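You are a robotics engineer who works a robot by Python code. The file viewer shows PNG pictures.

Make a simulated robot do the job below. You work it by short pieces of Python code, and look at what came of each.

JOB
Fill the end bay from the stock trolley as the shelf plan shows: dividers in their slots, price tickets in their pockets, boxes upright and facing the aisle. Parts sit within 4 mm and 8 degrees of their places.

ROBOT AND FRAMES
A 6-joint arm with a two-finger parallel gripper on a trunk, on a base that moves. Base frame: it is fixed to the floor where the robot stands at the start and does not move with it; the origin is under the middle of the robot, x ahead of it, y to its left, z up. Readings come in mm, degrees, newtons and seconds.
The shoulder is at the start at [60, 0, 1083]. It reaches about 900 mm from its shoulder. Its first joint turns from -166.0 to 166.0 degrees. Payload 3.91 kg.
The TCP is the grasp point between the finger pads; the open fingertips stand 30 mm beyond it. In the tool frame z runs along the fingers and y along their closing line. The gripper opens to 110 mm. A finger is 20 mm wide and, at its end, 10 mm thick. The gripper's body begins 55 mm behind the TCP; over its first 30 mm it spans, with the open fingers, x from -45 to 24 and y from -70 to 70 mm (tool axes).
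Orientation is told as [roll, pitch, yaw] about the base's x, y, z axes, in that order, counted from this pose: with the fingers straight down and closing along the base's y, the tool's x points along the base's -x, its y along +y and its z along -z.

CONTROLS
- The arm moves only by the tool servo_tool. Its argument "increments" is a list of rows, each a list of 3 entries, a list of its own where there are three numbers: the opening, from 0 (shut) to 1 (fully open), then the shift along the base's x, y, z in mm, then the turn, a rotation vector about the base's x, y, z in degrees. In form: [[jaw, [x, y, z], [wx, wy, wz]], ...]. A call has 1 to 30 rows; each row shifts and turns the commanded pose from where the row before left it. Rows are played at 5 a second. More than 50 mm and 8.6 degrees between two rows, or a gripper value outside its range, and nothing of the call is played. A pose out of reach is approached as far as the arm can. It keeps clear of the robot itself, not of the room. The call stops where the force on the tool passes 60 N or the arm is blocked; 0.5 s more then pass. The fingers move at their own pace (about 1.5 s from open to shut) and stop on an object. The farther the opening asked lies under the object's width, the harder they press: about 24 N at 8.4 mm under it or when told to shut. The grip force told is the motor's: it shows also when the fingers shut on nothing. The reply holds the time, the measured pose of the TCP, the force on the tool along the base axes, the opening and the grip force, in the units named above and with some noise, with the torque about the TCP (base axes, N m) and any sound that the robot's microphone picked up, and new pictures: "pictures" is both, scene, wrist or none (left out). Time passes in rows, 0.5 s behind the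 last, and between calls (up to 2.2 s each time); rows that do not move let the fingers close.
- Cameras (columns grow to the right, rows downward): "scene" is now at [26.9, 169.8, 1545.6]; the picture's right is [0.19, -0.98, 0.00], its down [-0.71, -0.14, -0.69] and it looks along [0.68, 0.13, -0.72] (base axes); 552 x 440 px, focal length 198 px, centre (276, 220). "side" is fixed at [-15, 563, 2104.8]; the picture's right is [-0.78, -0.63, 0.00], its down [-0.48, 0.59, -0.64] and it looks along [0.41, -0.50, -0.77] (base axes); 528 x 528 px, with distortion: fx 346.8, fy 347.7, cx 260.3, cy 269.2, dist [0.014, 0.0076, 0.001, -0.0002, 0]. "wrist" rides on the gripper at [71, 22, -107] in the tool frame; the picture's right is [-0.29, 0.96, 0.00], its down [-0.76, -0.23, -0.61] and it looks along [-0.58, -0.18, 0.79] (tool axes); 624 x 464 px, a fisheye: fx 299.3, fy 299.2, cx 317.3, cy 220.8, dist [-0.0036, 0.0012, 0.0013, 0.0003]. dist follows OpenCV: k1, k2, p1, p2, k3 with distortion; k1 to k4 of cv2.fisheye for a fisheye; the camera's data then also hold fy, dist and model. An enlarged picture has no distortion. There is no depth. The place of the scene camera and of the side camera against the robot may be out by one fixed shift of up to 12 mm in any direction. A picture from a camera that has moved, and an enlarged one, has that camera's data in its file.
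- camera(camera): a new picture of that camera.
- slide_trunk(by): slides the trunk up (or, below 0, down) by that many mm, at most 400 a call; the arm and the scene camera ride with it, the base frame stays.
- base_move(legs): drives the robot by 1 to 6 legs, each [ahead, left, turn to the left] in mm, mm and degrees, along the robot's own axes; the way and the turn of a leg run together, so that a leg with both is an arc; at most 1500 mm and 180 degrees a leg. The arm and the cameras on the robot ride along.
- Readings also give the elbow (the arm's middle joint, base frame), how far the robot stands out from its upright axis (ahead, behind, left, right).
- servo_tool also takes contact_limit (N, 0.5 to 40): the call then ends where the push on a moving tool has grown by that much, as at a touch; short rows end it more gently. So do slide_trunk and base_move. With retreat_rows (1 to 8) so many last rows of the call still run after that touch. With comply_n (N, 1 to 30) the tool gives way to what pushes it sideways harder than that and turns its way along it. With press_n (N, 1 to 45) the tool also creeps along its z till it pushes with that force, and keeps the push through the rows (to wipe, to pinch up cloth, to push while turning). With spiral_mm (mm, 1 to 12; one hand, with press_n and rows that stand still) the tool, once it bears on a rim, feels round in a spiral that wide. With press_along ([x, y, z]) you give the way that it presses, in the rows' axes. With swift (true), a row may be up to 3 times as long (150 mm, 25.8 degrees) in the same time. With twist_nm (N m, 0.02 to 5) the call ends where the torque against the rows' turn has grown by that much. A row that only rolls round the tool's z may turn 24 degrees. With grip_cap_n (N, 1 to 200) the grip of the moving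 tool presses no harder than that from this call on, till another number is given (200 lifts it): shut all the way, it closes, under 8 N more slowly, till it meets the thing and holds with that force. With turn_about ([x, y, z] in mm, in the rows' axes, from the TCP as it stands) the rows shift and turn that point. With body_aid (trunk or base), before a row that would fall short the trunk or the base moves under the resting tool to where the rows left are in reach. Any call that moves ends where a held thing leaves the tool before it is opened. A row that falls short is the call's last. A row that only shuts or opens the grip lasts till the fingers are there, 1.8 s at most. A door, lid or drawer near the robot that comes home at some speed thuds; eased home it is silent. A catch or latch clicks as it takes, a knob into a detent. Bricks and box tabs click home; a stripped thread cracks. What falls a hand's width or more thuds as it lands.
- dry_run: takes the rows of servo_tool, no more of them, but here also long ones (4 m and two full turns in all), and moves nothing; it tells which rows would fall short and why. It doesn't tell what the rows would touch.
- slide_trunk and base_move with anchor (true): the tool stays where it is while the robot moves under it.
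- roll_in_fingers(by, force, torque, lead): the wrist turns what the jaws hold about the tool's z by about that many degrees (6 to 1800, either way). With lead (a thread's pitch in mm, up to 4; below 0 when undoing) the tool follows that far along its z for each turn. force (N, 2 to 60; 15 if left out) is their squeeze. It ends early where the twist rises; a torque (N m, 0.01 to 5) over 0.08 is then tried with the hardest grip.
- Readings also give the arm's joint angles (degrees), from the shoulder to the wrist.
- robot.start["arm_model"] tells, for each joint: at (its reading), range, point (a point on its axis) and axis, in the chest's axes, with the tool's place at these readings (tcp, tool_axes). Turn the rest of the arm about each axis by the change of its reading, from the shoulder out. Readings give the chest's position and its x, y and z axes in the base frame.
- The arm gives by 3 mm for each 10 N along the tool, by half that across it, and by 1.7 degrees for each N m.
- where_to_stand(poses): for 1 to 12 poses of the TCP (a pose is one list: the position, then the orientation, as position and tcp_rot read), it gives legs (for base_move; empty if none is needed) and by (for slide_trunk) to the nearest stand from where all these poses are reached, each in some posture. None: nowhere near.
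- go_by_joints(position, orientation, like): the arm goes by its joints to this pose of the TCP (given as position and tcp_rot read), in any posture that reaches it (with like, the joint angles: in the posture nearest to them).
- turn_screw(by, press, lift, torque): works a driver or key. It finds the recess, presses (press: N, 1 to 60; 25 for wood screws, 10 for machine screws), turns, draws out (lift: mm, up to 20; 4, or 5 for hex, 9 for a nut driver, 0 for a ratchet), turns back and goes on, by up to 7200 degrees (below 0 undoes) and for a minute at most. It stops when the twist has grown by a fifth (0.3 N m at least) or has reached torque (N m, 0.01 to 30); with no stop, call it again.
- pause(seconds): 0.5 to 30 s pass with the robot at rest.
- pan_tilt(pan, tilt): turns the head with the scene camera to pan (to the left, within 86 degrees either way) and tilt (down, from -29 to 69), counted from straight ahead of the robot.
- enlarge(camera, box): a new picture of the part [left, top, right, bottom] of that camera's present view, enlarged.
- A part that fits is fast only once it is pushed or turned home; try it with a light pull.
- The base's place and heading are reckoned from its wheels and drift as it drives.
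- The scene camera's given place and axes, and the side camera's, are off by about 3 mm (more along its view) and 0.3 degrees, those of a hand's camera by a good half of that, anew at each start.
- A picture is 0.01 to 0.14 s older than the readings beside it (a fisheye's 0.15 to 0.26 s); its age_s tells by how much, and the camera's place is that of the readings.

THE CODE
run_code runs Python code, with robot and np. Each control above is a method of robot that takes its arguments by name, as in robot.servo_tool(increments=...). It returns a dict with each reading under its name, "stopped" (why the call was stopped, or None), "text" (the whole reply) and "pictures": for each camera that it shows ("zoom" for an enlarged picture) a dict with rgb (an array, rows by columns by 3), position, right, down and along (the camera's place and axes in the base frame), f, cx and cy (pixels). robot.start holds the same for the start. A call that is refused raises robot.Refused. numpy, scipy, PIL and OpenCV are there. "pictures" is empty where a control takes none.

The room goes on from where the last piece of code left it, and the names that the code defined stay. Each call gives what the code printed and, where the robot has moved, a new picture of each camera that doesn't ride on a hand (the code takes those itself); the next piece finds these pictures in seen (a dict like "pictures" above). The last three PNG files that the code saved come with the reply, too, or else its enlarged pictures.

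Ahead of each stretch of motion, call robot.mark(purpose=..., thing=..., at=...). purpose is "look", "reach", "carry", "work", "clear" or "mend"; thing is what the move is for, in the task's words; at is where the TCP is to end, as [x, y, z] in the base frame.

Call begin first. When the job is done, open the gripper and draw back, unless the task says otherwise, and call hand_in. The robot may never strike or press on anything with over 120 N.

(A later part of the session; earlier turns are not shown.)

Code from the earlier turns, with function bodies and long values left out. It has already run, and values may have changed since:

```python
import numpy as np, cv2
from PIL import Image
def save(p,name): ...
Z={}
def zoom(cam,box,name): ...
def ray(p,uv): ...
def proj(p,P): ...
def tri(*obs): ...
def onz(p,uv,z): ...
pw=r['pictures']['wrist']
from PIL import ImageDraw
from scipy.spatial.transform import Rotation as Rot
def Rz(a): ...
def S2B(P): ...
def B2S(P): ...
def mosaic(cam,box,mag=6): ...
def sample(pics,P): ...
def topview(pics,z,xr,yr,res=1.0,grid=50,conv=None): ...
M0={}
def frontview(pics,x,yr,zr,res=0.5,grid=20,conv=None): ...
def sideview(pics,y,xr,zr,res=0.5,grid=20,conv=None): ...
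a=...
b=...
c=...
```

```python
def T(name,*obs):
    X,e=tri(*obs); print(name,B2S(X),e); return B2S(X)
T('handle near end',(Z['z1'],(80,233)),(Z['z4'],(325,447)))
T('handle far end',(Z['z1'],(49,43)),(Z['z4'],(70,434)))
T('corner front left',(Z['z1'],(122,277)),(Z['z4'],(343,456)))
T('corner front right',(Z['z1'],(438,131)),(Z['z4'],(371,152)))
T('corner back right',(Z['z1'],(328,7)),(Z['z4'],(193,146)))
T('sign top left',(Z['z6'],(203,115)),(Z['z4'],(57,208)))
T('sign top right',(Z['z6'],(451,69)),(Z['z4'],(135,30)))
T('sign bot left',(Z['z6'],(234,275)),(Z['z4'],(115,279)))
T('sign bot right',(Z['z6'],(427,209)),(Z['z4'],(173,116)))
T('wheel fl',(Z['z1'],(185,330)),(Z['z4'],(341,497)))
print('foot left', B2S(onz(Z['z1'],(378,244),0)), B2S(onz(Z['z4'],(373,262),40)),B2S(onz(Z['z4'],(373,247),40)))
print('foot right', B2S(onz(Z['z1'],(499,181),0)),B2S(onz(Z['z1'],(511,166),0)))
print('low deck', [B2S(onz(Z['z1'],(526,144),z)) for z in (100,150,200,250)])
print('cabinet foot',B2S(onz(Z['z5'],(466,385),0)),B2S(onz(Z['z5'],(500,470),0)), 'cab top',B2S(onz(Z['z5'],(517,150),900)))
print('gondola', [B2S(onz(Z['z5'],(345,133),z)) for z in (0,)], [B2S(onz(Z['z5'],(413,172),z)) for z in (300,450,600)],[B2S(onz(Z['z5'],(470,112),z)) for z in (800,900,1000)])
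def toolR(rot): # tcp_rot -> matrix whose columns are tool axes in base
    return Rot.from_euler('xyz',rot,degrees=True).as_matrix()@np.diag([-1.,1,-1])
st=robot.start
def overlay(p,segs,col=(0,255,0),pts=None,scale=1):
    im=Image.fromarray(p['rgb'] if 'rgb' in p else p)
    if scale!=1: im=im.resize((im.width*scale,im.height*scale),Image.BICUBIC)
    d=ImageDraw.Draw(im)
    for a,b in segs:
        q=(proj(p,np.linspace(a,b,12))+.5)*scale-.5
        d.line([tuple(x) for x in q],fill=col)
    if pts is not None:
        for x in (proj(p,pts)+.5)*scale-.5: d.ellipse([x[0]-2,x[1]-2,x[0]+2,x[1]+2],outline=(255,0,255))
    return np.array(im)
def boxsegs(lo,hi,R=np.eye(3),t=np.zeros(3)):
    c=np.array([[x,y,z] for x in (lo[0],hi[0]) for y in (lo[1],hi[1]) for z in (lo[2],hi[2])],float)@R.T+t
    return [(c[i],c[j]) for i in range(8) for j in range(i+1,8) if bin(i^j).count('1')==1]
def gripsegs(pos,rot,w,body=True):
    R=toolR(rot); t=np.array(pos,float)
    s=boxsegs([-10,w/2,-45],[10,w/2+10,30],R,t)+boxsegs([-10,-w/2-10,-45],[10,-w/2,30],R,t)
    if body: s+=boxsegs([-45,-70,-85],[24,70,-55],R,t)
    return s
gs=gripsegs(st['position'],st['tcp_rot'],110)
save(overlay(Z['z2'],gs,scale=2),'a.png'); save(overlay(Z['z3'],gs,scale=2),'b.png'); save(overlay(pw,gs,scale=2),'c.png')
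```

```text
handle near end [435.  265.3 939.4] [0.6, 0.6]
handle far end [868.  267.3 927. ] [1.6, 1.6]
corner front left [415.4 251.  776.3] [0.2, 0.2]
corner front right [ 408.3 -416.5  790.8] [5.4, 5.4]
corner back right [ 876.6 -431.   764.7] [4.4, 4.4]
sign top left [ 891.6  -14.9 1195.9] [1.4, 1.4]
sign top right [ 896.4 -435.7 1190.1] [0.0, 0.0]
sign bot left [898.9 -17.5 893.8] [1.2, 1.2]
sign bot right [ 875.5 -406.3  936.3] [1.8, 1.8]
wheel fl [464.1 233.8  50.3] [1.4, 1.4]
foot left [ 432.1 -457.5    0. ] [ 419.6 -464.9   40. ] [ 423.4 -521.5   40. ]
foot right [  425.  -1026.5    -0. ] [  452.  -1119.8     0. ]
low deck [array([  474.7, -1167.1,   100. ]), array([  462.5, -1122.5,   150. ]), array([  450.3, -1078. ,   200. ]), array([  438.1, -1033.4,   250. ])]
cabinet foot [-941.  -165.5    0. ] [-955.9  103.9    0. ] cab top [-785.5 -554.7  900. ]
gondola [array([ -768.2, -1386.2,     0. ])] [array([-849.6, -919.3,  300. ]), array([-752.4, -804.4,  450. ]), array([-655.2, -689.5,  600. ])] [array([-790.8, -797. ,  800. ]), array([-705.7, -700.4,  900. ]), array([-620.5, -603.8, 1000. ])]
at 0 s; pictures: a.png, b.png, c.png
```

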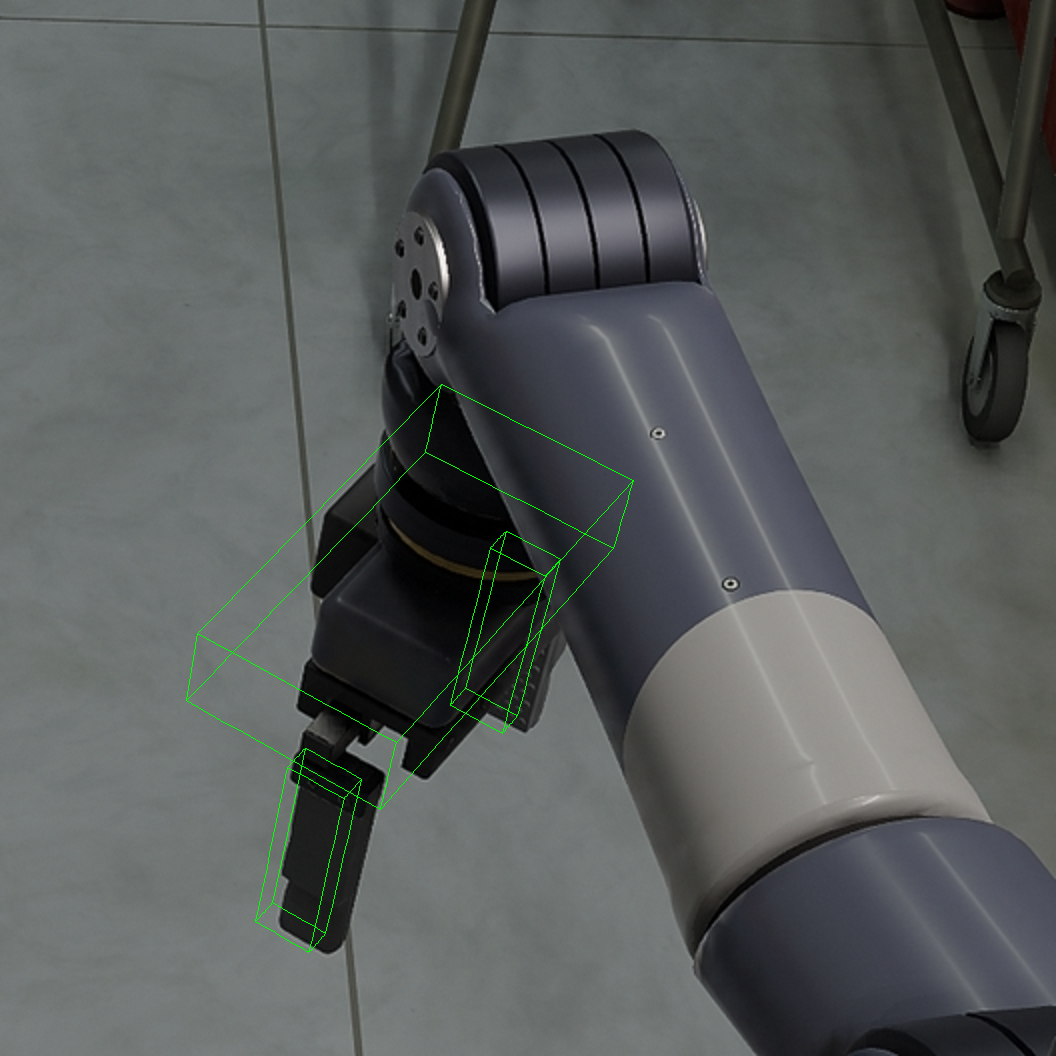

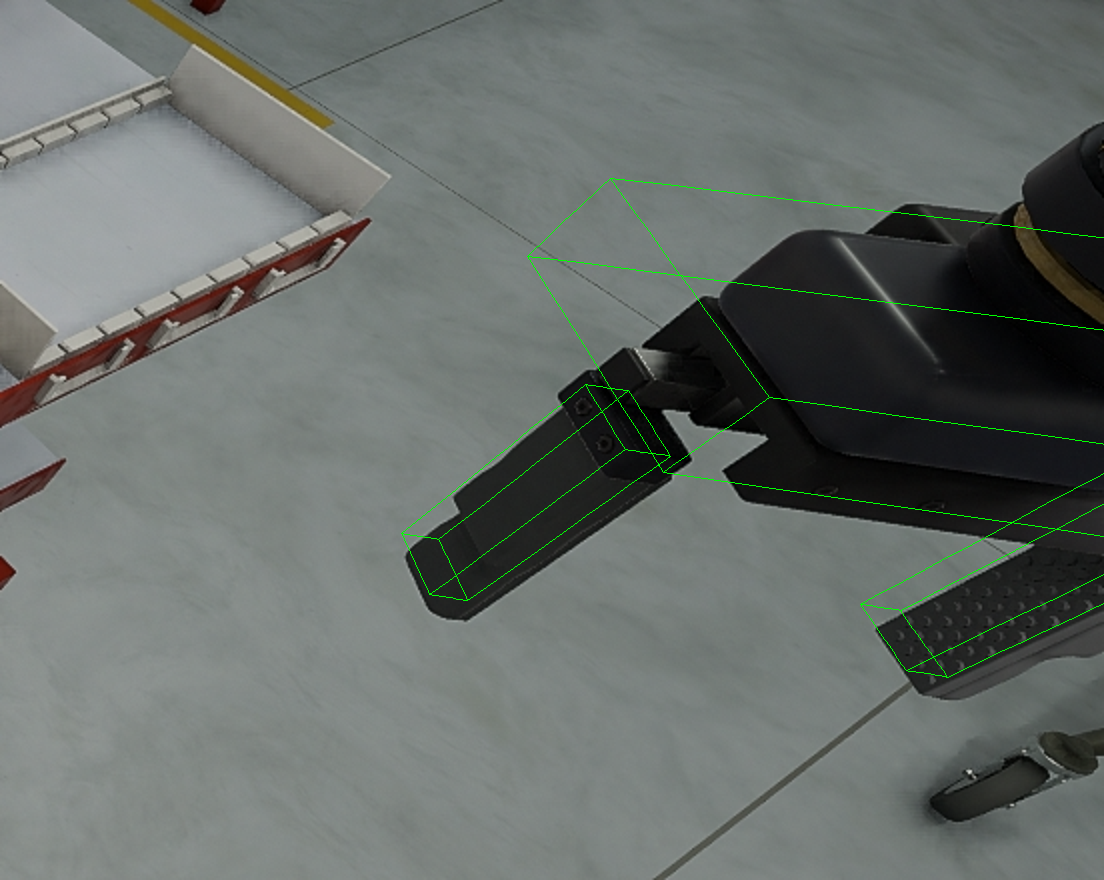

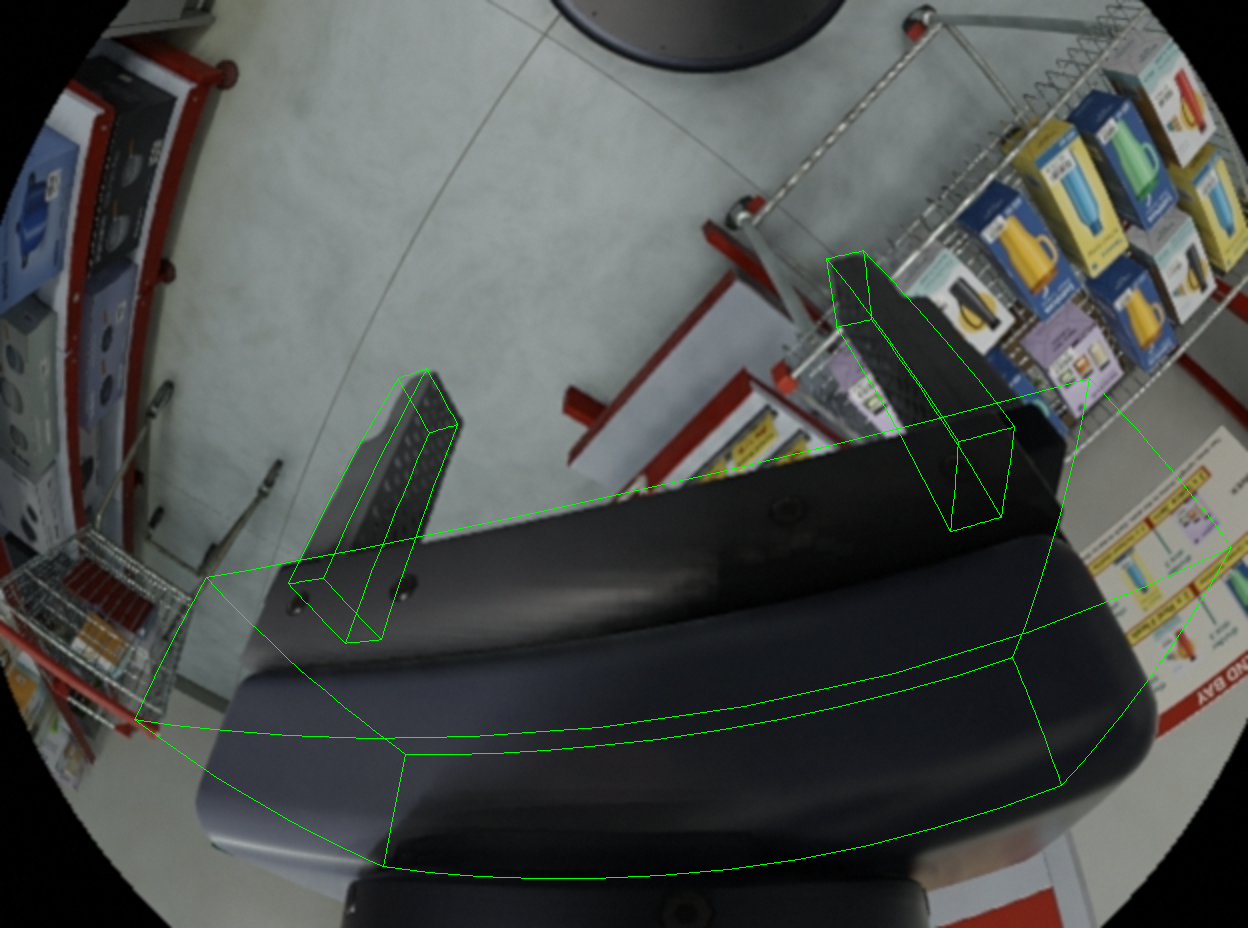

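```python
np.set_printoptions(precision=2,suppress=True,linewidth=170)
for i in range(4):
    r=robot.camera(camera='wrist'); p=r['pictures']['wrist']
    print([k for k in r.keys()] if i==0 else '', p['position'], np.array(p['along'])*100, np.array(p['right'])*100)
print(r['text'])
am=robot.start['arm_model']
AX=np.array(am['axis'],float); PT=np.array(am['point'],float); Q0=np.array(am['at']); RNG=np.array(am['range'])
AX=np.array([a/np.linalg.norm(a) if np.linalg.norm(a)>0 else a for a in AX])
TCP0=np.array(am['tcp']); TR0=np.array(am['tool_axes']).T
def fk(q,full=False):
    R=np.eye(3); t=np.zeros(3); pts=[]; axs=[]
    for i in range(7):
        pts.append(R@PT[i]+t); axs.append(R@AX[i])
        if i==2: continue
        Ri=Rot.from_rotvec(AX[i]*np.radians(q[i]-Q0[i])).as_matrix()
        t=R@(PT[i]-Ri@PT[i])+t; R=R@Ri
    p=R@TCP0+t; Rt=R@TR0
    return (p,Rt,np.array(pts),np.array(axs)) if full else (p,Rt)
def ik(p,R,q0,it=60):
    q=np.array(q0,float)
    for _ in range(it):
        pc,Rc,pts,axs=fk(q,True)
        e=np.r_[p-pc,200*Rot.from_matrix(R@Rc.T).as_rotvec()]
        if np.linalg.norm(e)<0.05: break
        J=np.array([np.r_[np.cross(axs[i],pc-pts[i]),200*axs[i]] for i in range(7)]).T
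        dq=J.T@np.linalg.solve(J@J.T+25*np.eye(6),e)
        dq=np.degrees(dq); m=np.abs(dq).max()
        if m>15: dq*=15/m
        q+=dq
    return q,np.linalg.norm(e)
def RT(yaw=0,lean=0,roll=0):
    "tool rotation in shelf frame; lean>0: fingers point forward (+X)"
    return Rz(np.radians(yaw))@Rot.from_euler('y',-lean,degrees=True).as_matrix()@Rz(np.radians(roll))@np.diag([-1.,1,-1])
def test(P,R,stand,zt,q0=(0,20,0,70,0,90,0),head=0):
    Rh=Rz(np.radians(head))
    q,e=ik(Rh.T@(np.array(P,float)-np.array([stand[0],stand[1],zt])),Rh.T@R,q0); return q,e
for nm,P,R in [('div pick hi',(690,-497,1180),RT()),('div slot6',(690,-897,1180),RT()),('div low',(490,-897,810),RT()),('tick',(430,-520,815),RT(90)),('tick-',(430,-520,815),RT(-90)),('tick up r',(590,-957,1120),RT(90)),('tick up r-',(590,-957,1120),RT(-90)),('tick lo r',(390,-957,810),RT(90)),('tick lo l',(390,-717,810),RT(90))]:
    q,e=test(P,R,(50,-700),1130); print(nm,q.round(0),round(e,1))
```

```text
['stopped', 'text', 'taken', 'pictures'] [ 213.4 -174.7 1326.5] [ 58.11 -17.69 -79.44] [28.99 95.71 -0.1 ]
 [ 213.4 -174.7 1326.5] [ 58.11 -17.69 -79.44] [28.99 95.71 -0.1 ]
 [ 213.4 -174.7 1326.5] [ 58.11 -17.69 -79.44] [28.99 95.71 -0.1 ]
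 [ 213.4 -174.7 1326.5] [ 58.11 -17.69 -79.44] [28.99 95.71 -0.1 ]
taken
div pick hi [-19.  54.   0.  28.  -0.  98.  19.] 0.0
div slot6 [ 19.  54.   0.  29.  -0.  98. -19.] 0.0
div low [ 27.  62.   0.  92.  -0.  26. -27.] 0.0
tick [-29.  58.   0. 104.  -0.  18. -61.] 0.0
tick- [-29.  58.   0. 104.  -0.  18. 119.] 0.0
tick up r [  28.   42.    0.   59.   -0.   79. -118.] 0.0
tick up r- [28. 42.  0. 59. -0. 79. 62.] 0.0
tick lo r [  43.   59.    0.  102.   -0.   19. -133.] 0.0
tick lo l [  3.  57.   0. 119.  -0.   3. -93.] 0.0
at 0 s; pictures: none, as the robot has not moved
```

```python
def leg_for(d_robot,turn):
    th=np.radians(turn)
    V=Rz(th/2)[:2,:2]*(2*np.sin(th/2)/th if abs(th)>1e-6 else 1)
    a=np.linalg.solve(V,np.array(d_robot[:2],float)); return [float(a[0]),float(a[1]),float(turn)]
def show(r,keys=('stopped','clock','position','tcp_rot','contact_force','ft_torque','grip_width','gripper_force','joint angles')):
    print({k:r.get(k) for k in keys})
tgt=S2B([50,-700,0])
robot.mark(purpose='reach',thing='divider',at=[float(x) for x in S2B([690,-605,1110])])
r=robot.base_move(legs=[leg_for(tgt,36.2)]); print(r['text'])
print(B2S(r['chest position']))
```

```text
clock: 4.0
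position: [800.2, -532.5, 1219.5]
tcp_rot: [0.0, -0.1, 35.5]
contact_force: [-0.2, 0.0, -0.4]
ft_torque: [0.04, -0.04, 0.01]
grip_width: 109.9
gripper_force: 0.1
joint angles: [41.5, -1.3, 0.0, 89.9, 0.0, 91.5, -41.5]
elbow: [465.3, -500.1, 1443.9]
trunk travel left (down, up): [-523.0, 67.0]
robot x, y, heading: [453.3, -539.0, 35.7]
stands out: [338.0, 296.0, 296.0, 296.0]
chest position: [454.9, -537.3, 1082.3]
chest axes: [[0.8133, 0.5818, 0.0001], [-0.5818, 0.8133, -0.0003], [-0.0002, 0.0002, 1.0]]
head pan, tilt: [10.9, 46.4]
[  49.75 -702.25 1082.3 ]
at 4 s; pictures: scene, side
```

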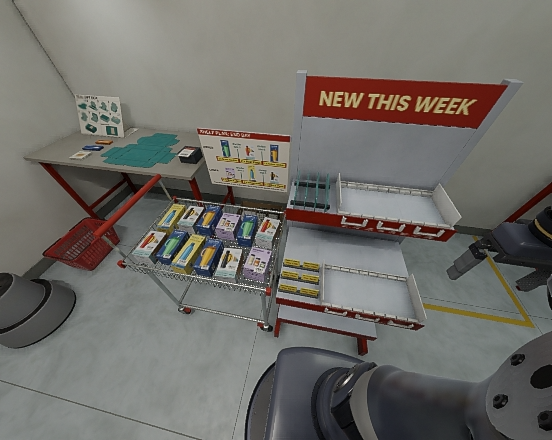

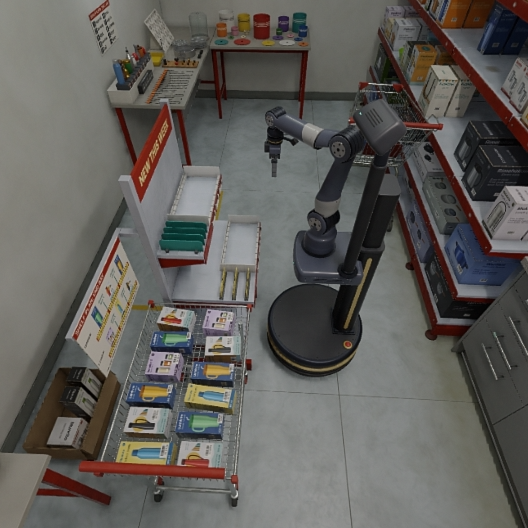

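```python
M1={}
M1['bay']=mosaic('scene',[272,165,465,335]); M1['tr']=mosaic('scene',[120,190,285,290])
M1['wr']=[robot.camera(camera='wrist')['pictures']['wrist']]
zoom('scene',[280,165,372,238],'z1'); zoom('scene',[370,175,462,248],'z2'); zoom('scene',[270,245,362,318],'z3')
print({a:b for a,b in Z['z1'].items() if a!='rgb'}, B2S(Z['z1']['position']))
```

```text
{'position': array([ 377.3, -383.8, 1545.6]), 'right': array([ 0.72, -0.69,  0.  ]), 'down': array([-0.5 , -0.52, -0.69]), 'along': array([ 0.48,  0.5 , -0.72]), 'f': 1187.4, 'cx': -24.0, 'cy': 331.0, 'age_s': 0.042} [  77.79 -532.55 1545.6 ]
at 4 s; pictures: z1.png, z2.png, z3.png
```

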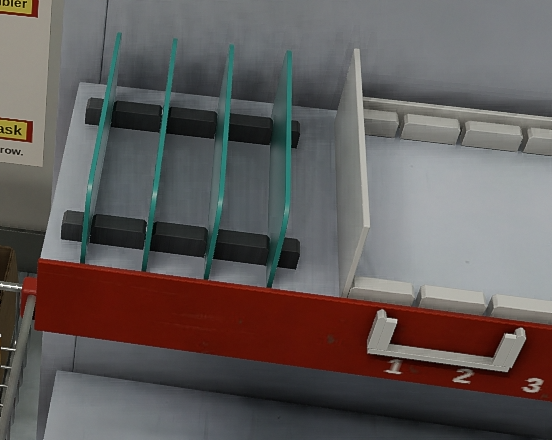

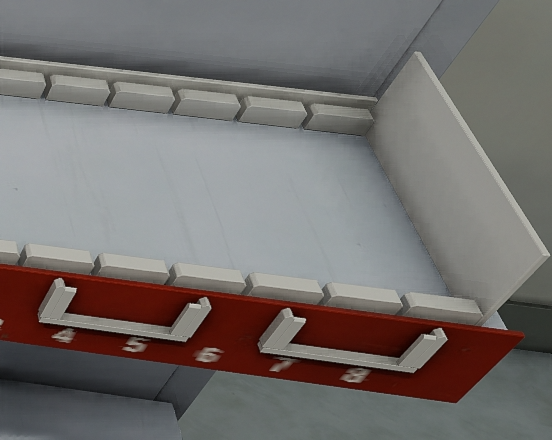

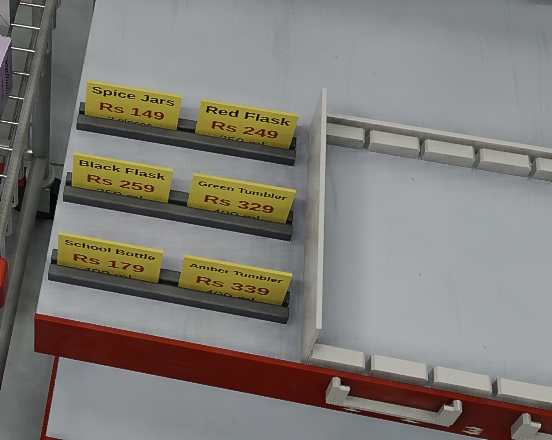

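```python
def camR(p): return np.array([p['right'],p['down'],p['along']],float).T
s0=robot.start['pictures']['scene']; s1=seen['scene']; w1=M1['wr'][0]
print(camR(s0).T@(pw['position']-s0['position']), camR(s1).T@(w1['position']-s1['position']))
print(Rot.from_matrix(camR(s0).T@camR(pw)).as_rotvec(degrees=True),Rot.from_matrix(camR(s1).T@camR(w1)).as_rotvec(degrees=True))
np.set_printoptions(precision=4); print(camR(pw).T, camR(w1).T, camR(s0).T,camR(s1).T,pw['dist']); np.set_printoptions(precision=2)
a=np.vstack([topview(M1['bay'],1062,(570,810),(-1050,-440),res=0.5,grid=20),topview(M1['bay'],752,(370,610),(-1050,-440),res=0.5,grid=20)]); save(a,'a.png')
c=np.vstack([frontview(M1['bay'],598,(-1050,-620),(980,1100),res=0.35),frontview(M1['bay'],398,(-1050,-620),(670,790),res=0.35)]); save(c,'c.png')
save(topview(M1['tr'],775,(380,900),(-450,300),res=0.7),'b.png')
```

```text
[373.43  65.67 240.18] [373.46  66.65 239.61]
[ -25.22   -8.54 -156.79] [ -25.16   -8.49 -156.75]
[[ 0.2899  0.9571 -0.001 ]
 [ 0.7605 -0.2298  0.6074]
 [ 0.5811 -0.1769 -0.7944]] [[-0.3208  0.9472  0.0001]
 [ 0.7522  0.2546  0.6077]
 [ 0.5756  0.1951 -0.7941]] [[ 0.1886 -0.982   0.0002]
 [-0.7109 -0.1367 -0.6899]
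 [ 0.6775  0.13   -0.7239]] [[ 0.7248 -0.6889  0.0003]
 [-0.4985 -0.5248 -0.6899]
 [ 0.4755  0.4999 -0.7239]] [-0.0036  0.0012  0.0013  0.0003]
at 4 s; pictures: a.png, c.png, b.png
```

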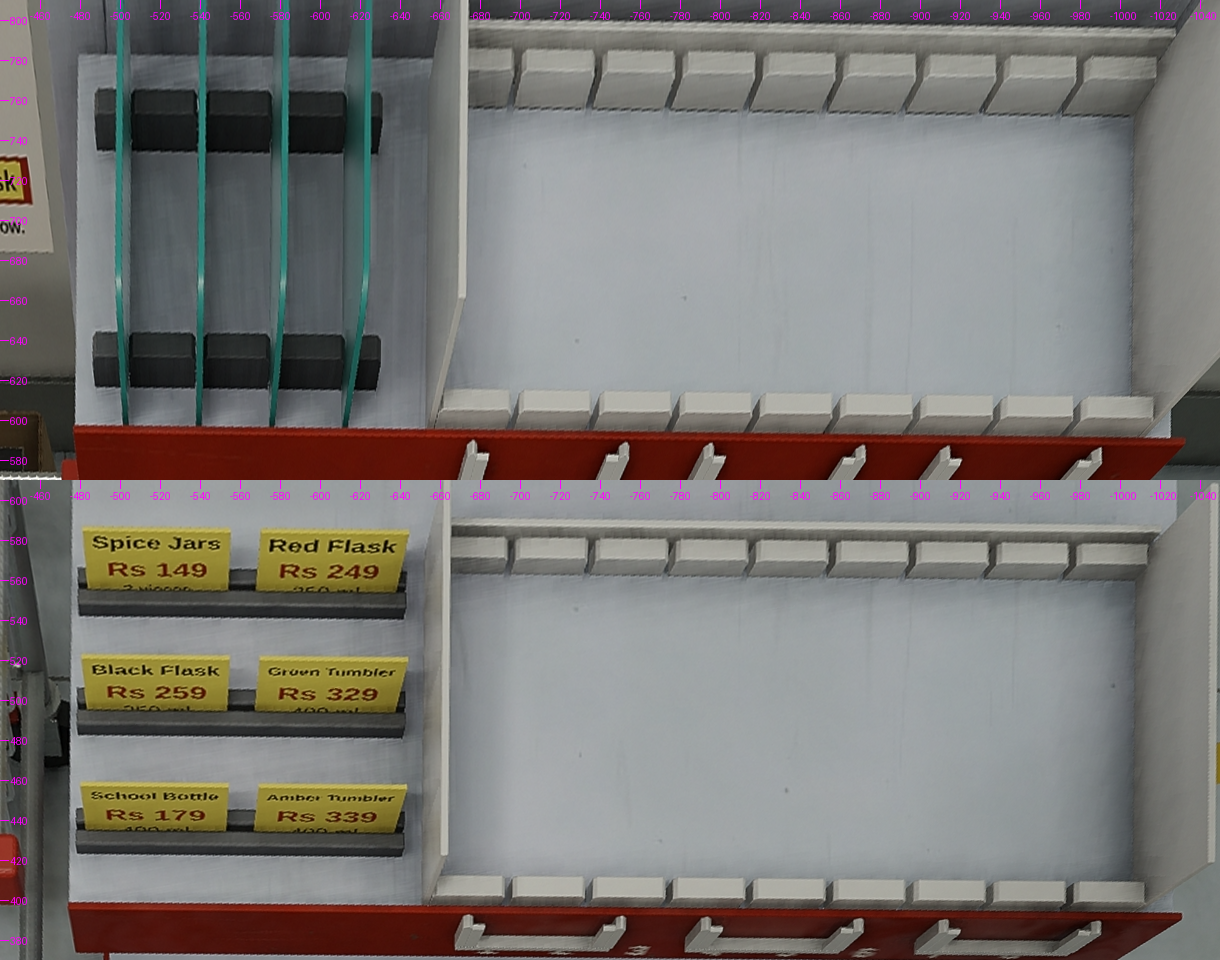

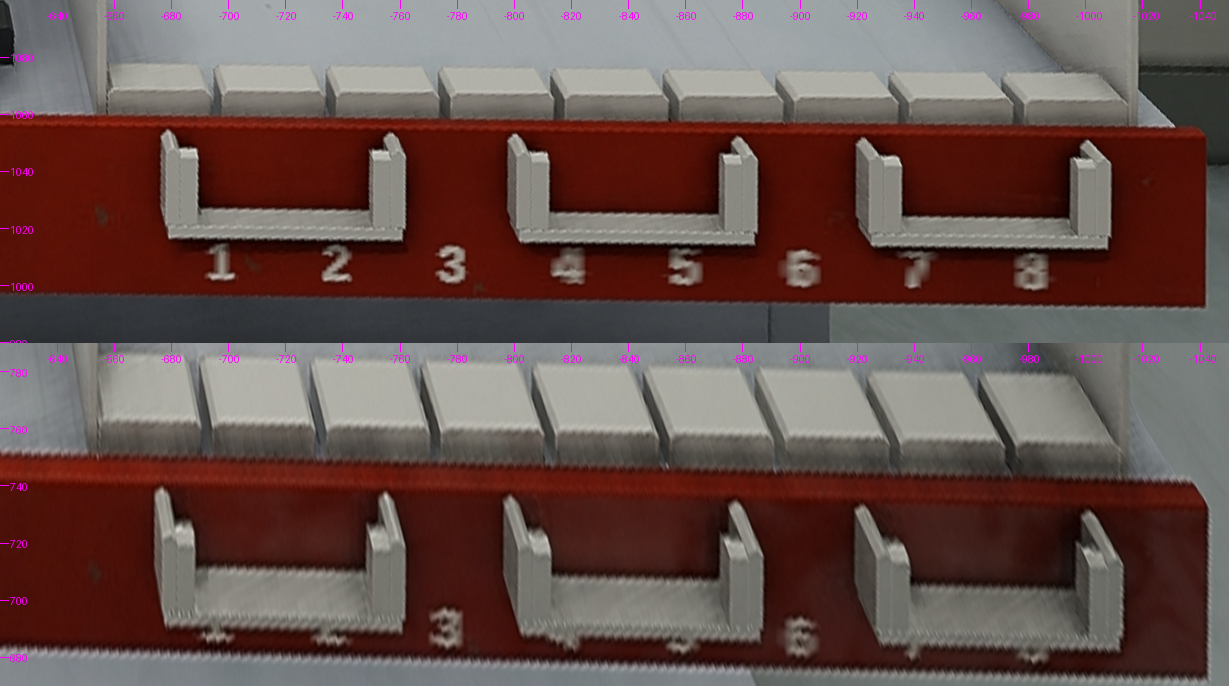

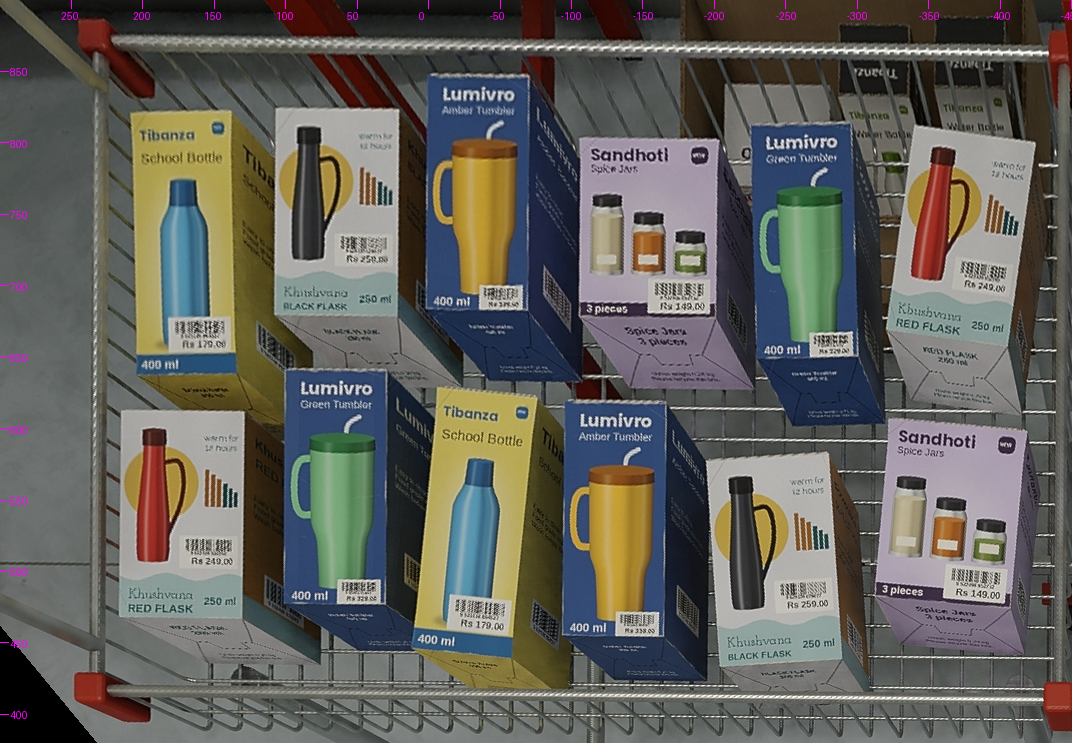

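```python
from scipy.spatial.transform import Slerp
TH=np.radians(35.55); RS=Rz(TH); tS=np.zeros(3)
def S2B(P): return np.array(P,float)@RS.T+tS
def B2S(P): return (np.array(P,float)-tS)@RS
# keep the earlier shelf coordinates at the bay's middle
tS=Rz(np.radians(36.2))@np.array([600,-700,0.])-RS@np.array([600,-700,0.])
R0t=toolR([0,0,0]); RC=None
# nominal wrist camera in tool frame
CAM_R=np.array([[-0.29,0.96,0.0],[-0.76,-0.23,-0.61],[-0.58,-0.18,0.79]]).T
Ra=R0t.T@camR(pw); Rb=(Rz(np.radians(35.578))@R0t).T@camR(w1)
print(Ra.T*100,Rb.T*100)
LAST={'r':r}
def tcp_from_reading(r): return np.array(r['position'],float), toolR(r['tcp_rot'])
def blend_path(wps,n=40):
    "wps: list of dict(p,R,r=blend radius,v=speed limit of the segment ending here,j=jaw)"
    K=len(wps); P=np.array([w['p'] for w in wps],float); rots=Rot.from_matrix(np.array([w['R'] for w in wps]))
    sl=Slerp(np.arange(K),rots)
    L=[max(np.linalg.norm(P[i+1]-P[i]),5.6*np.degrees((rots[i+1]*rots[i].inv()).magnitude()),1e-3) for i in range(K-1)]
    def lin(u):
        i=min(int(u),K-2); return P[i]+(u-i)*(P[i+1]-P[i])
    U=np.linspace(0,K-1,(K-1)*n*3+1); out=[]; Rs=[]
    for u in U:
        k=int(round(u)); p=lin(u); Rr=sl([u])[0]
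        if 0<k<K-1 and wps[k].get('r',0)>0:
            a=min(wps[k]['r']/L[k-1],.5); b=min(wps[k]['r']/L[k],.5)
            if k-a<u<k+b:
                t=(u-(k-a))/(2*a) if u<k else .5+(u-k)/(2*b)
                p=(1-t)**2*lin(k-a)+2*t*(1-t)*P[k]+t*t*lin(k+b)
                va=(sl([k-a])[0]*rots[k].inv()).as_rotvec(); vb=(sl([k+b])[0]*rots[k].inv()).as_rotvec()
                Rr=Rot.from_rotvec((1-t)**2*va+t*t*vb)*rots[k]
        out.append(p); Rs.append(Rr.as_quat())
    return U,np.array(out),Rot.from_quat(np.array(Rs))
def make_rows(wps,acc=16.):
    U,P,Rr=blend_path(wps); K=len(wps)
    ds=np.maximum(np.linalg.norm(np.diff(P,axis=0),axis=1),5.7*np.degrees((Rr[1:]*Rr[:-1].inv()).magnitude()))+1e-6
    seg=np.minimum(np.ceil(U-1e-9).astype(int),K-1); seg[0]=1
    v=np.array([wps[s].get('v',46.) for s in seg],float); v[0]=v[-1]=0.
    for i in range(1,len(v)): v[i]=min(v[i],np.sqrt(v[i-1]**2+2*acc*ds[i-1]))
    for i in range(len(v)-2,-1,-1): v[i]=min(v[i],np.sqrt(v[i+1]**2+2*acc*ds[i]))
    t=np.r_[0,np.cumsum(2*ds/(v[1:]+v[:-1]))]; N=max(int(np.ceil(t[-1])),1)
    tt=np.linspace(0,t[-1],N+1); idx=np.interp(tt,t,np.arange(len(t)))
    Pq=np.array([np.interp(idx,np.arange(len(t)),P[:,k]) for k in range(3)]).T
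    Rq=Slerp(np.arange(len(t)),Rr)(np.clip(idx,0,len(t)-1)); Uq=np.interp(idx,np.arange(len(t)),U)
    rows=[]
    for i in range(N):
        s=min(max(int(np.ceil(Uq[i+1]-1e-6)),1),K-1)
        rows.append([float(wps[s]['j']),[float(x) for x in Pq[i+1]-Pq[i]],[float(x) for x in (Rq[i+1]*Rq[i].inv()).as_rotvec(degrees=True)]])
    return rows,Pq,Rq
CAM_R=Rot.from_matrix(np.array([Ra,Rb])).mean().as_matrix()
CAM_T=np.array([71,22,-107.])
def tool_of(p):
    R=camR(p)@CAM_R.T; U_,_,V_=np.linalg.svd(R); R=U_@V_
    return np.array(p['position'])-R@CAM_T,R
print(tool_of(pw)[0],robot.start['position'],tool_of(w1)[0],r['position'])
for i in range(3):
    q=robot.dry_run(increments=[[1,[0,0,0],[0,0,0]]]); 
print(q)
```

```text
[[-28.99  95.71   0.1 ]
 [-76.05 -22.98 -60.74]
 [-58.11 -17.69  79.44]] [[-29.02  95.7   -0.01]
 [-75.99 -23.06 -60.77]
 [-58.17 -17.62  79.41]]
[ 284.36 -196.74 1219.48] [283.2, -198.2, 1218.5] [ 799.25 -532.83 1219.32] [800.2, -532.5, 1219.5]
{'stopped': None, 'text': 'every row is in reach', 'every row is in reach': '', 'pictures': {}}
at 4 s; pictures: scene, side
```

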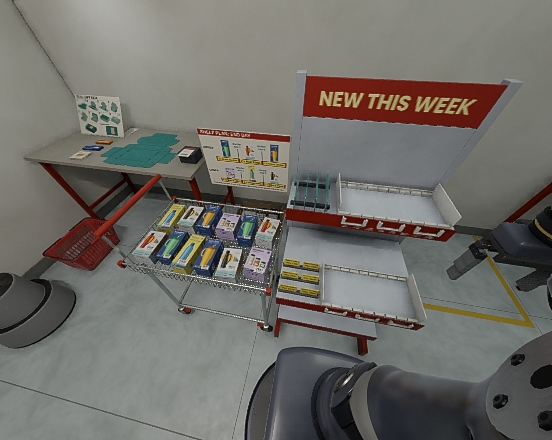

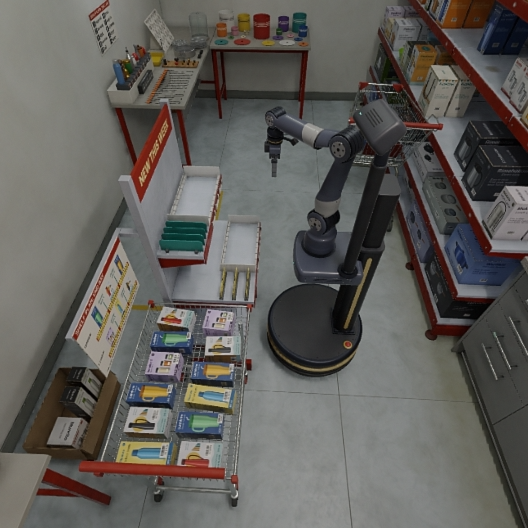

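```python
zoom('scene',[435,225,527,298],'f1'); zoom('scene',[490,265,552,315],'f2')
p1,R1=tool_of(w1)
def gripsegs2(p,R,w,body=True):
    s=boxsegs([-10,w/2,-45],[10,w/2+10,30],R,p)+boxsegs([-10,-w/2-10,-45],[10,-w/2,30],R,p)
    if body: s+=boxsegs([-24,-50,-85],[24,50,-55],R,p)
    return s
def bright(p,g=0.55):
    q=dict(p); q['rgb']=(255*(p['rgb']/255.)**g).astype(np.uint8); return q
save(overlay(bright(Z['f1']),gripsegs2(p1,R1,109.9),scale=2),'a.png'); save(overlay(bright(Z['f2']),gripsegs2(p1,R1,109.9),scale=2),'b.png')
zoom('side',[250,115,310,185],'f3'); save(overlay(bright(Z['f3']),gripsegs2(p1,R1,109.9),scale=2),'c.png')
```

```text
at 4 s; pictures: b.png, f3.png, c.png
```

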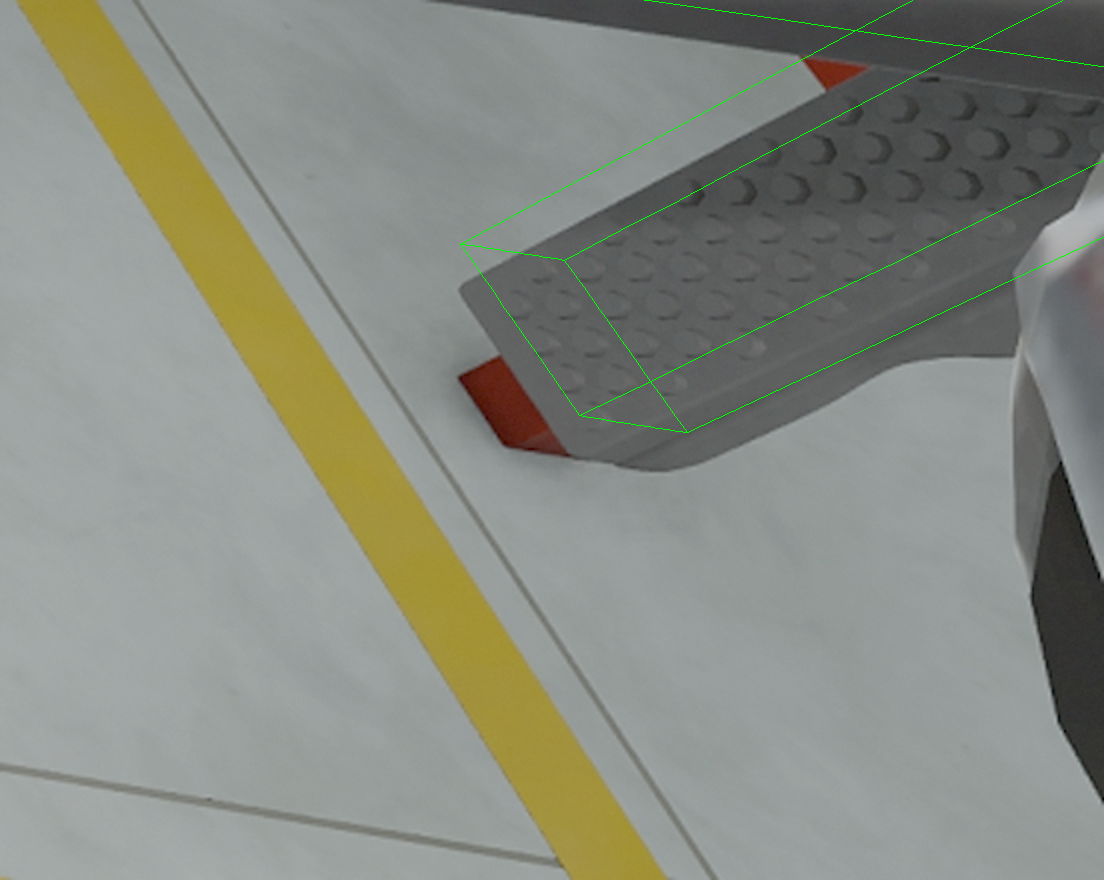

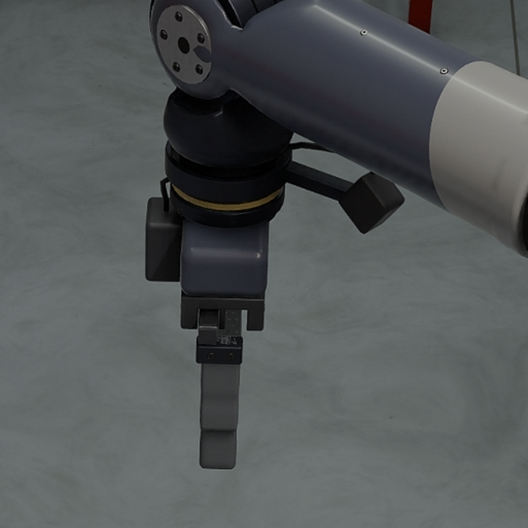

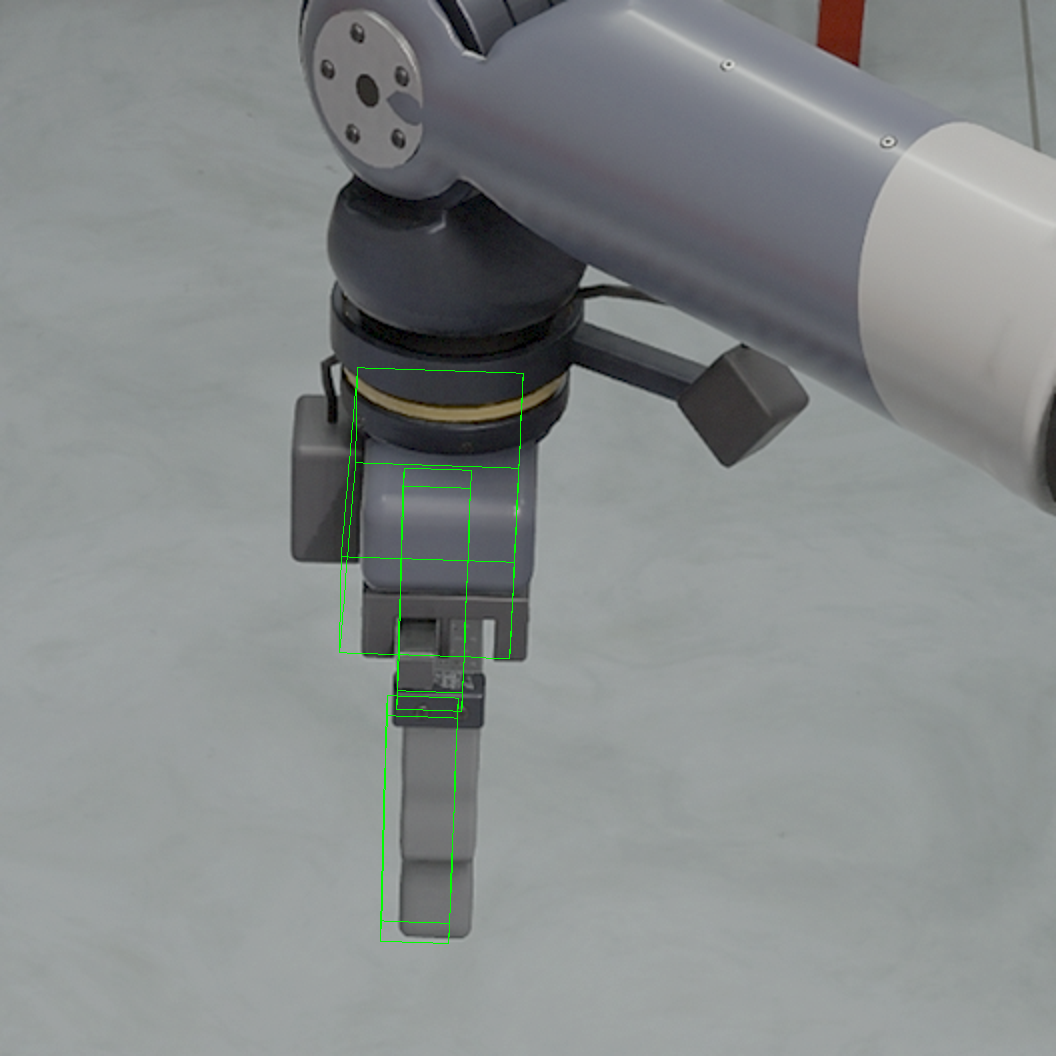

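```python
CMD={'p':tool_of(w1)[0].copy(),'R':toolR([0,0,35.55]),'j':1.0}
CMD['R']=tool_of(w1)[1].copy()
LOG=[]
def W(p,R=None,j=None,r=0,v=46.): return dict(p=np.array(p,float),R=R,j=j,r=r,v=v)
def plan(wps,acc=16.):
    full=[dict(p=CMD['p'],R=CMD['R'],j=CMD['j'])]
    for w in wps:
        full.append(dict(p=S2B(w['p']),R=(RS@w['R'] if w['R'] is not None else full[-1]['R']),j=(w['j'] if w['j'] is not None else full[-1]['j']),r=w['r'],v=w['v']))
    return make_rows(full,acc)+(full,)
def joints_along(Pq,Rq,r=None):
    r=r or LAST['r']; C=np.array(r['chest position']); A=np.array(r['chest axes']).T; q=np.array(r['joint angles'],float); out=[]
    for p,R in zip(Pq,Rq.as_matrix()):
        q,e=ik(A.T@(p-C),A.T@R,q); out.append(np.r_[q,e])
    return np.array(out)
def check(wps,acc=16.,verbose=True):
    rows,Pq,Rq,full=plan(wps,acc); Q=joints_along(Pq,Rq)
    print(len(rows),'rows; q end',Q[-1].round(0),'min',Q.min(0).round(0),'max',Q.max(0).round(0),'max step',np.abs(np.diff(Q[:,:7],axis=0)).max(0).round(0))
    if len(rows)<=30: print(robot.dry_run(increments=rows)['text'])
    return rows
def wrist():
    p=robot.camera(camera='wrist')['pictures']['wrist']; return p
def go(wps,acc=16.,tail=0,**kw):
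    rows,Pq,Rq,full=plan(wps,acc); rows=rows+[[full[-1]['j'],[0,0,0],[0,0,0]]]*tail
    for k in range(0,len(rows),30):
        r=robot.servo_tool(increments=rows[k:k+30],**kw); LAST['r']=r
        if r['stopped']: break
    CMD['j']=full[-1]['j']
    if r['stopped'] or 'short' in r['text']:
        print('!!',r['text']); CMD['p'],CMD['R']=tool_of(wrist())
    else: CMD['p'],CMD['R']=full[-1]['p'].copy(),full[-1]['R'].copy()
    report(r); return r
def eul(R): return Rot.from_matrix(RS.T@R@np.diag([-1.,1,-1])).as_euler('xyz',degrees=True)
def report(r):
    p,R=tool_of(wrist())
    print('t',r['clock'],'cmd',B2S(CMD['p']),'cam-based',B2S(p),eul(R),'read',B2S(r['position']),'F(S)',np.array(r['contact_force'])@RS,'T',np.array(r['ft_torque'])@RS,'grip',r['grip_width'],r['gripper_force'],'chest z',r['chest position'][2], {k:r[k] for k in r if 'sound' in k or 'mean' in k})
def mark(purpose,thing,at): robot.mark(purpose=purpose,thing=thing,at=[float(x) for x in S2B(at)])
wp=[W((688,-616,1172),RT(),j=0.19)]
check(wp)
mark('reach','divider',(688,-616,1105))
r=go(wp); print(r['text'])
wa=wrist(); save(cv2.resize(wa['rgb'],None,fx=2,fy=2,interpolation=cv2.INTER_CUBIC),'w.png')
```

```text
13 rows; q end [ -9.  48.   0.  32.   0. 100.   9.   0.] min [ -9.  -2.   0.  32.   0.  88. -41.   0.] max [ 41.  48.   0.  90.   0. 100.   9.   0.] max step [7. 6. 0. 9. 0. 3. 7.]
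every row is in reach
t 7.1 cmd [ 688. -616. 1172.] cam-based [ 688.26 -617.5  1171.89] [-0.15 -0.02  0.04] read [ 688.01 -615.88 1171.7 ] F(S) [-0.74 -0.7  -0.5 ] T [0. 0. 0.] grip 20.4 0.0 chest z 1083.1 {}
clock: 7.1
position: [920.3, -90.9, 1171.7]
tcp_rot: [-0.1, 0.1, 35.5]
contact_force: [-0.2, -1.0, -0.5]
ft_torque: [0.0, 0.0, 0.0]
grip_width: 20.4
gripper_force: 0.0
joint angles: [-8.9, 47.6, 0.0, 32.8, -0.1, 99.6, 8.9]
elbow: [684.2, -329.0, 1349.8]
joints allow a turn about the tool's z of: [160.0, -180.0]
trunk travel left (down, up): [-523.0, 67.0]
robot x, y, heading: [453.2, -538.9, 35.7]
stands out: [684.0, 296.0, 296.0, 296.0]
chest position: [454.4, -536.4, 1083.1]
chest axes: [[0.8134, 0.5817, -0.0011], [-0.5817, 0.8134, -0.0007], [0.0005, 0.0012, 1.0]]
head pan, tilt: [10.9, 46.4]
at 7 s; pictures: scene, side, w.png
```

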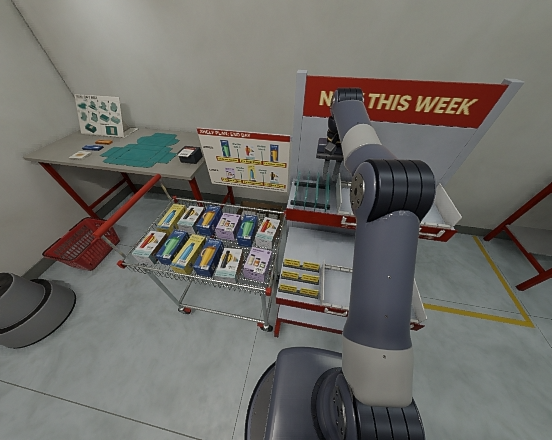

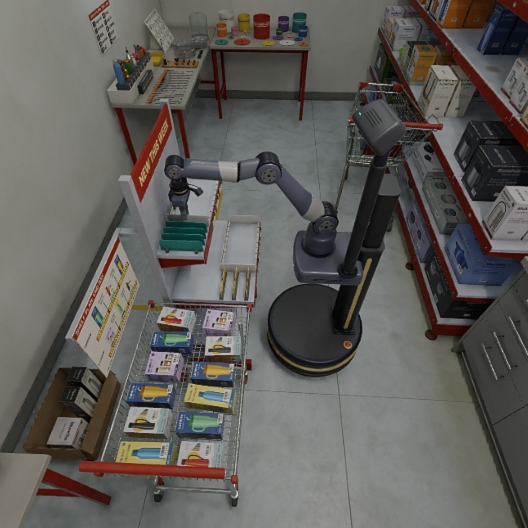

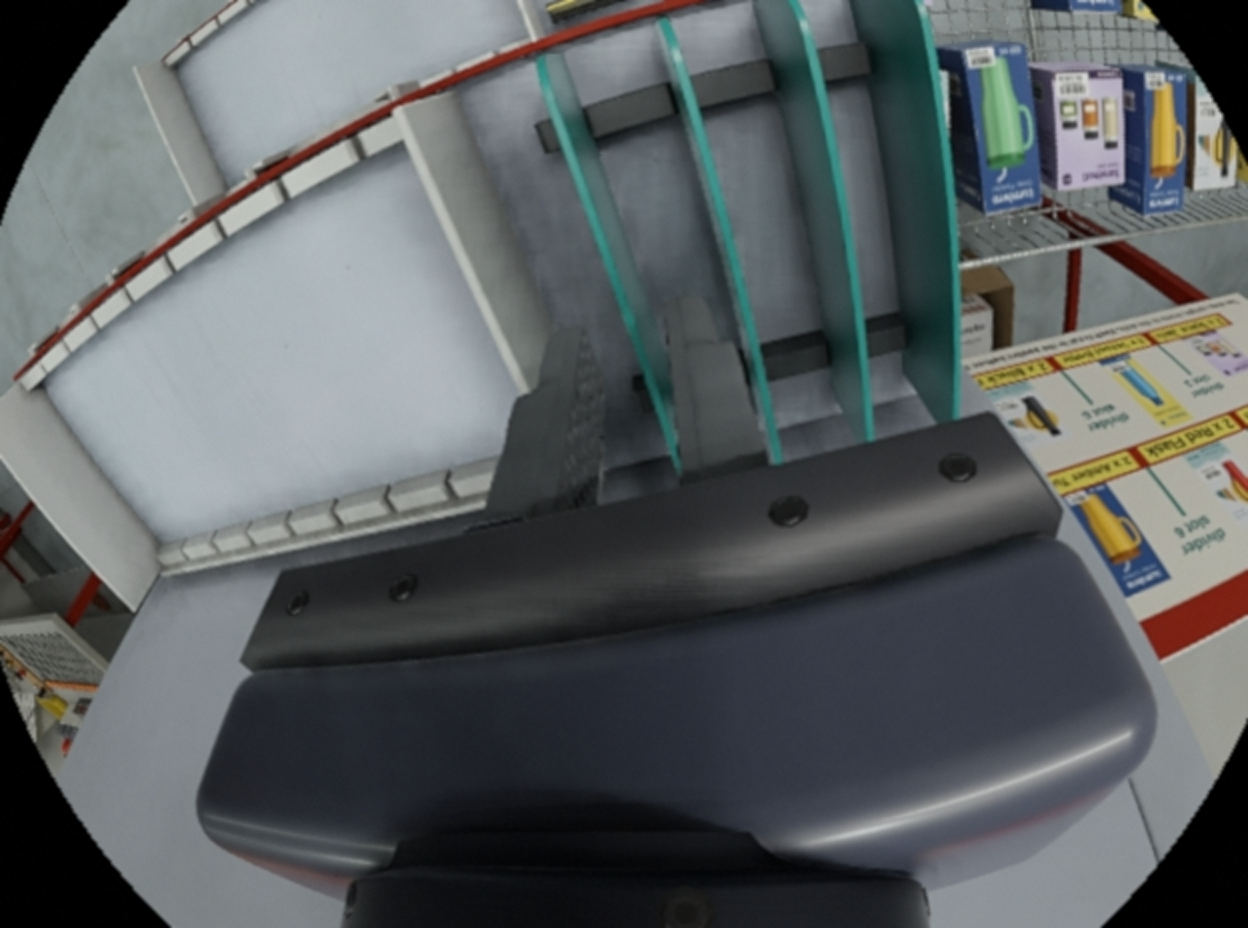

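```python
Wa=mosaic('wrist',[0,0,624,300],mag=3)
print(len(Wa),{a:b for a,b in Wa[3].items() if a!='rgb'},Wa[3]['rgb'].shape)
save(topview(Wa,1062,(570,810),(-1050,-440),res=0.5,grid=20),'a.png')
save(topview(Wa,1110,(570,810),(-720,-440),res=0.25,grid=20),'b.png')
Sa=mosaic('scene',[280,135,350,215]); save(Sa[0],'c.png')
```

```text
12 {'position': array([ 850.7, -115.3, 1278.8]), 'right': array([-0.32,  0.95, -0.  ]), 'down': array([0.75, 0.26, 0.61]), 'along': array([ 0.58,  0.19, -0.79]), 'f': 607.8, 'cx': 571.7, 'cy': 717.0, 'age_s': 0.189} (624, 624, 3)
at 7 s; pictures: a.png, b.png, c.png
```

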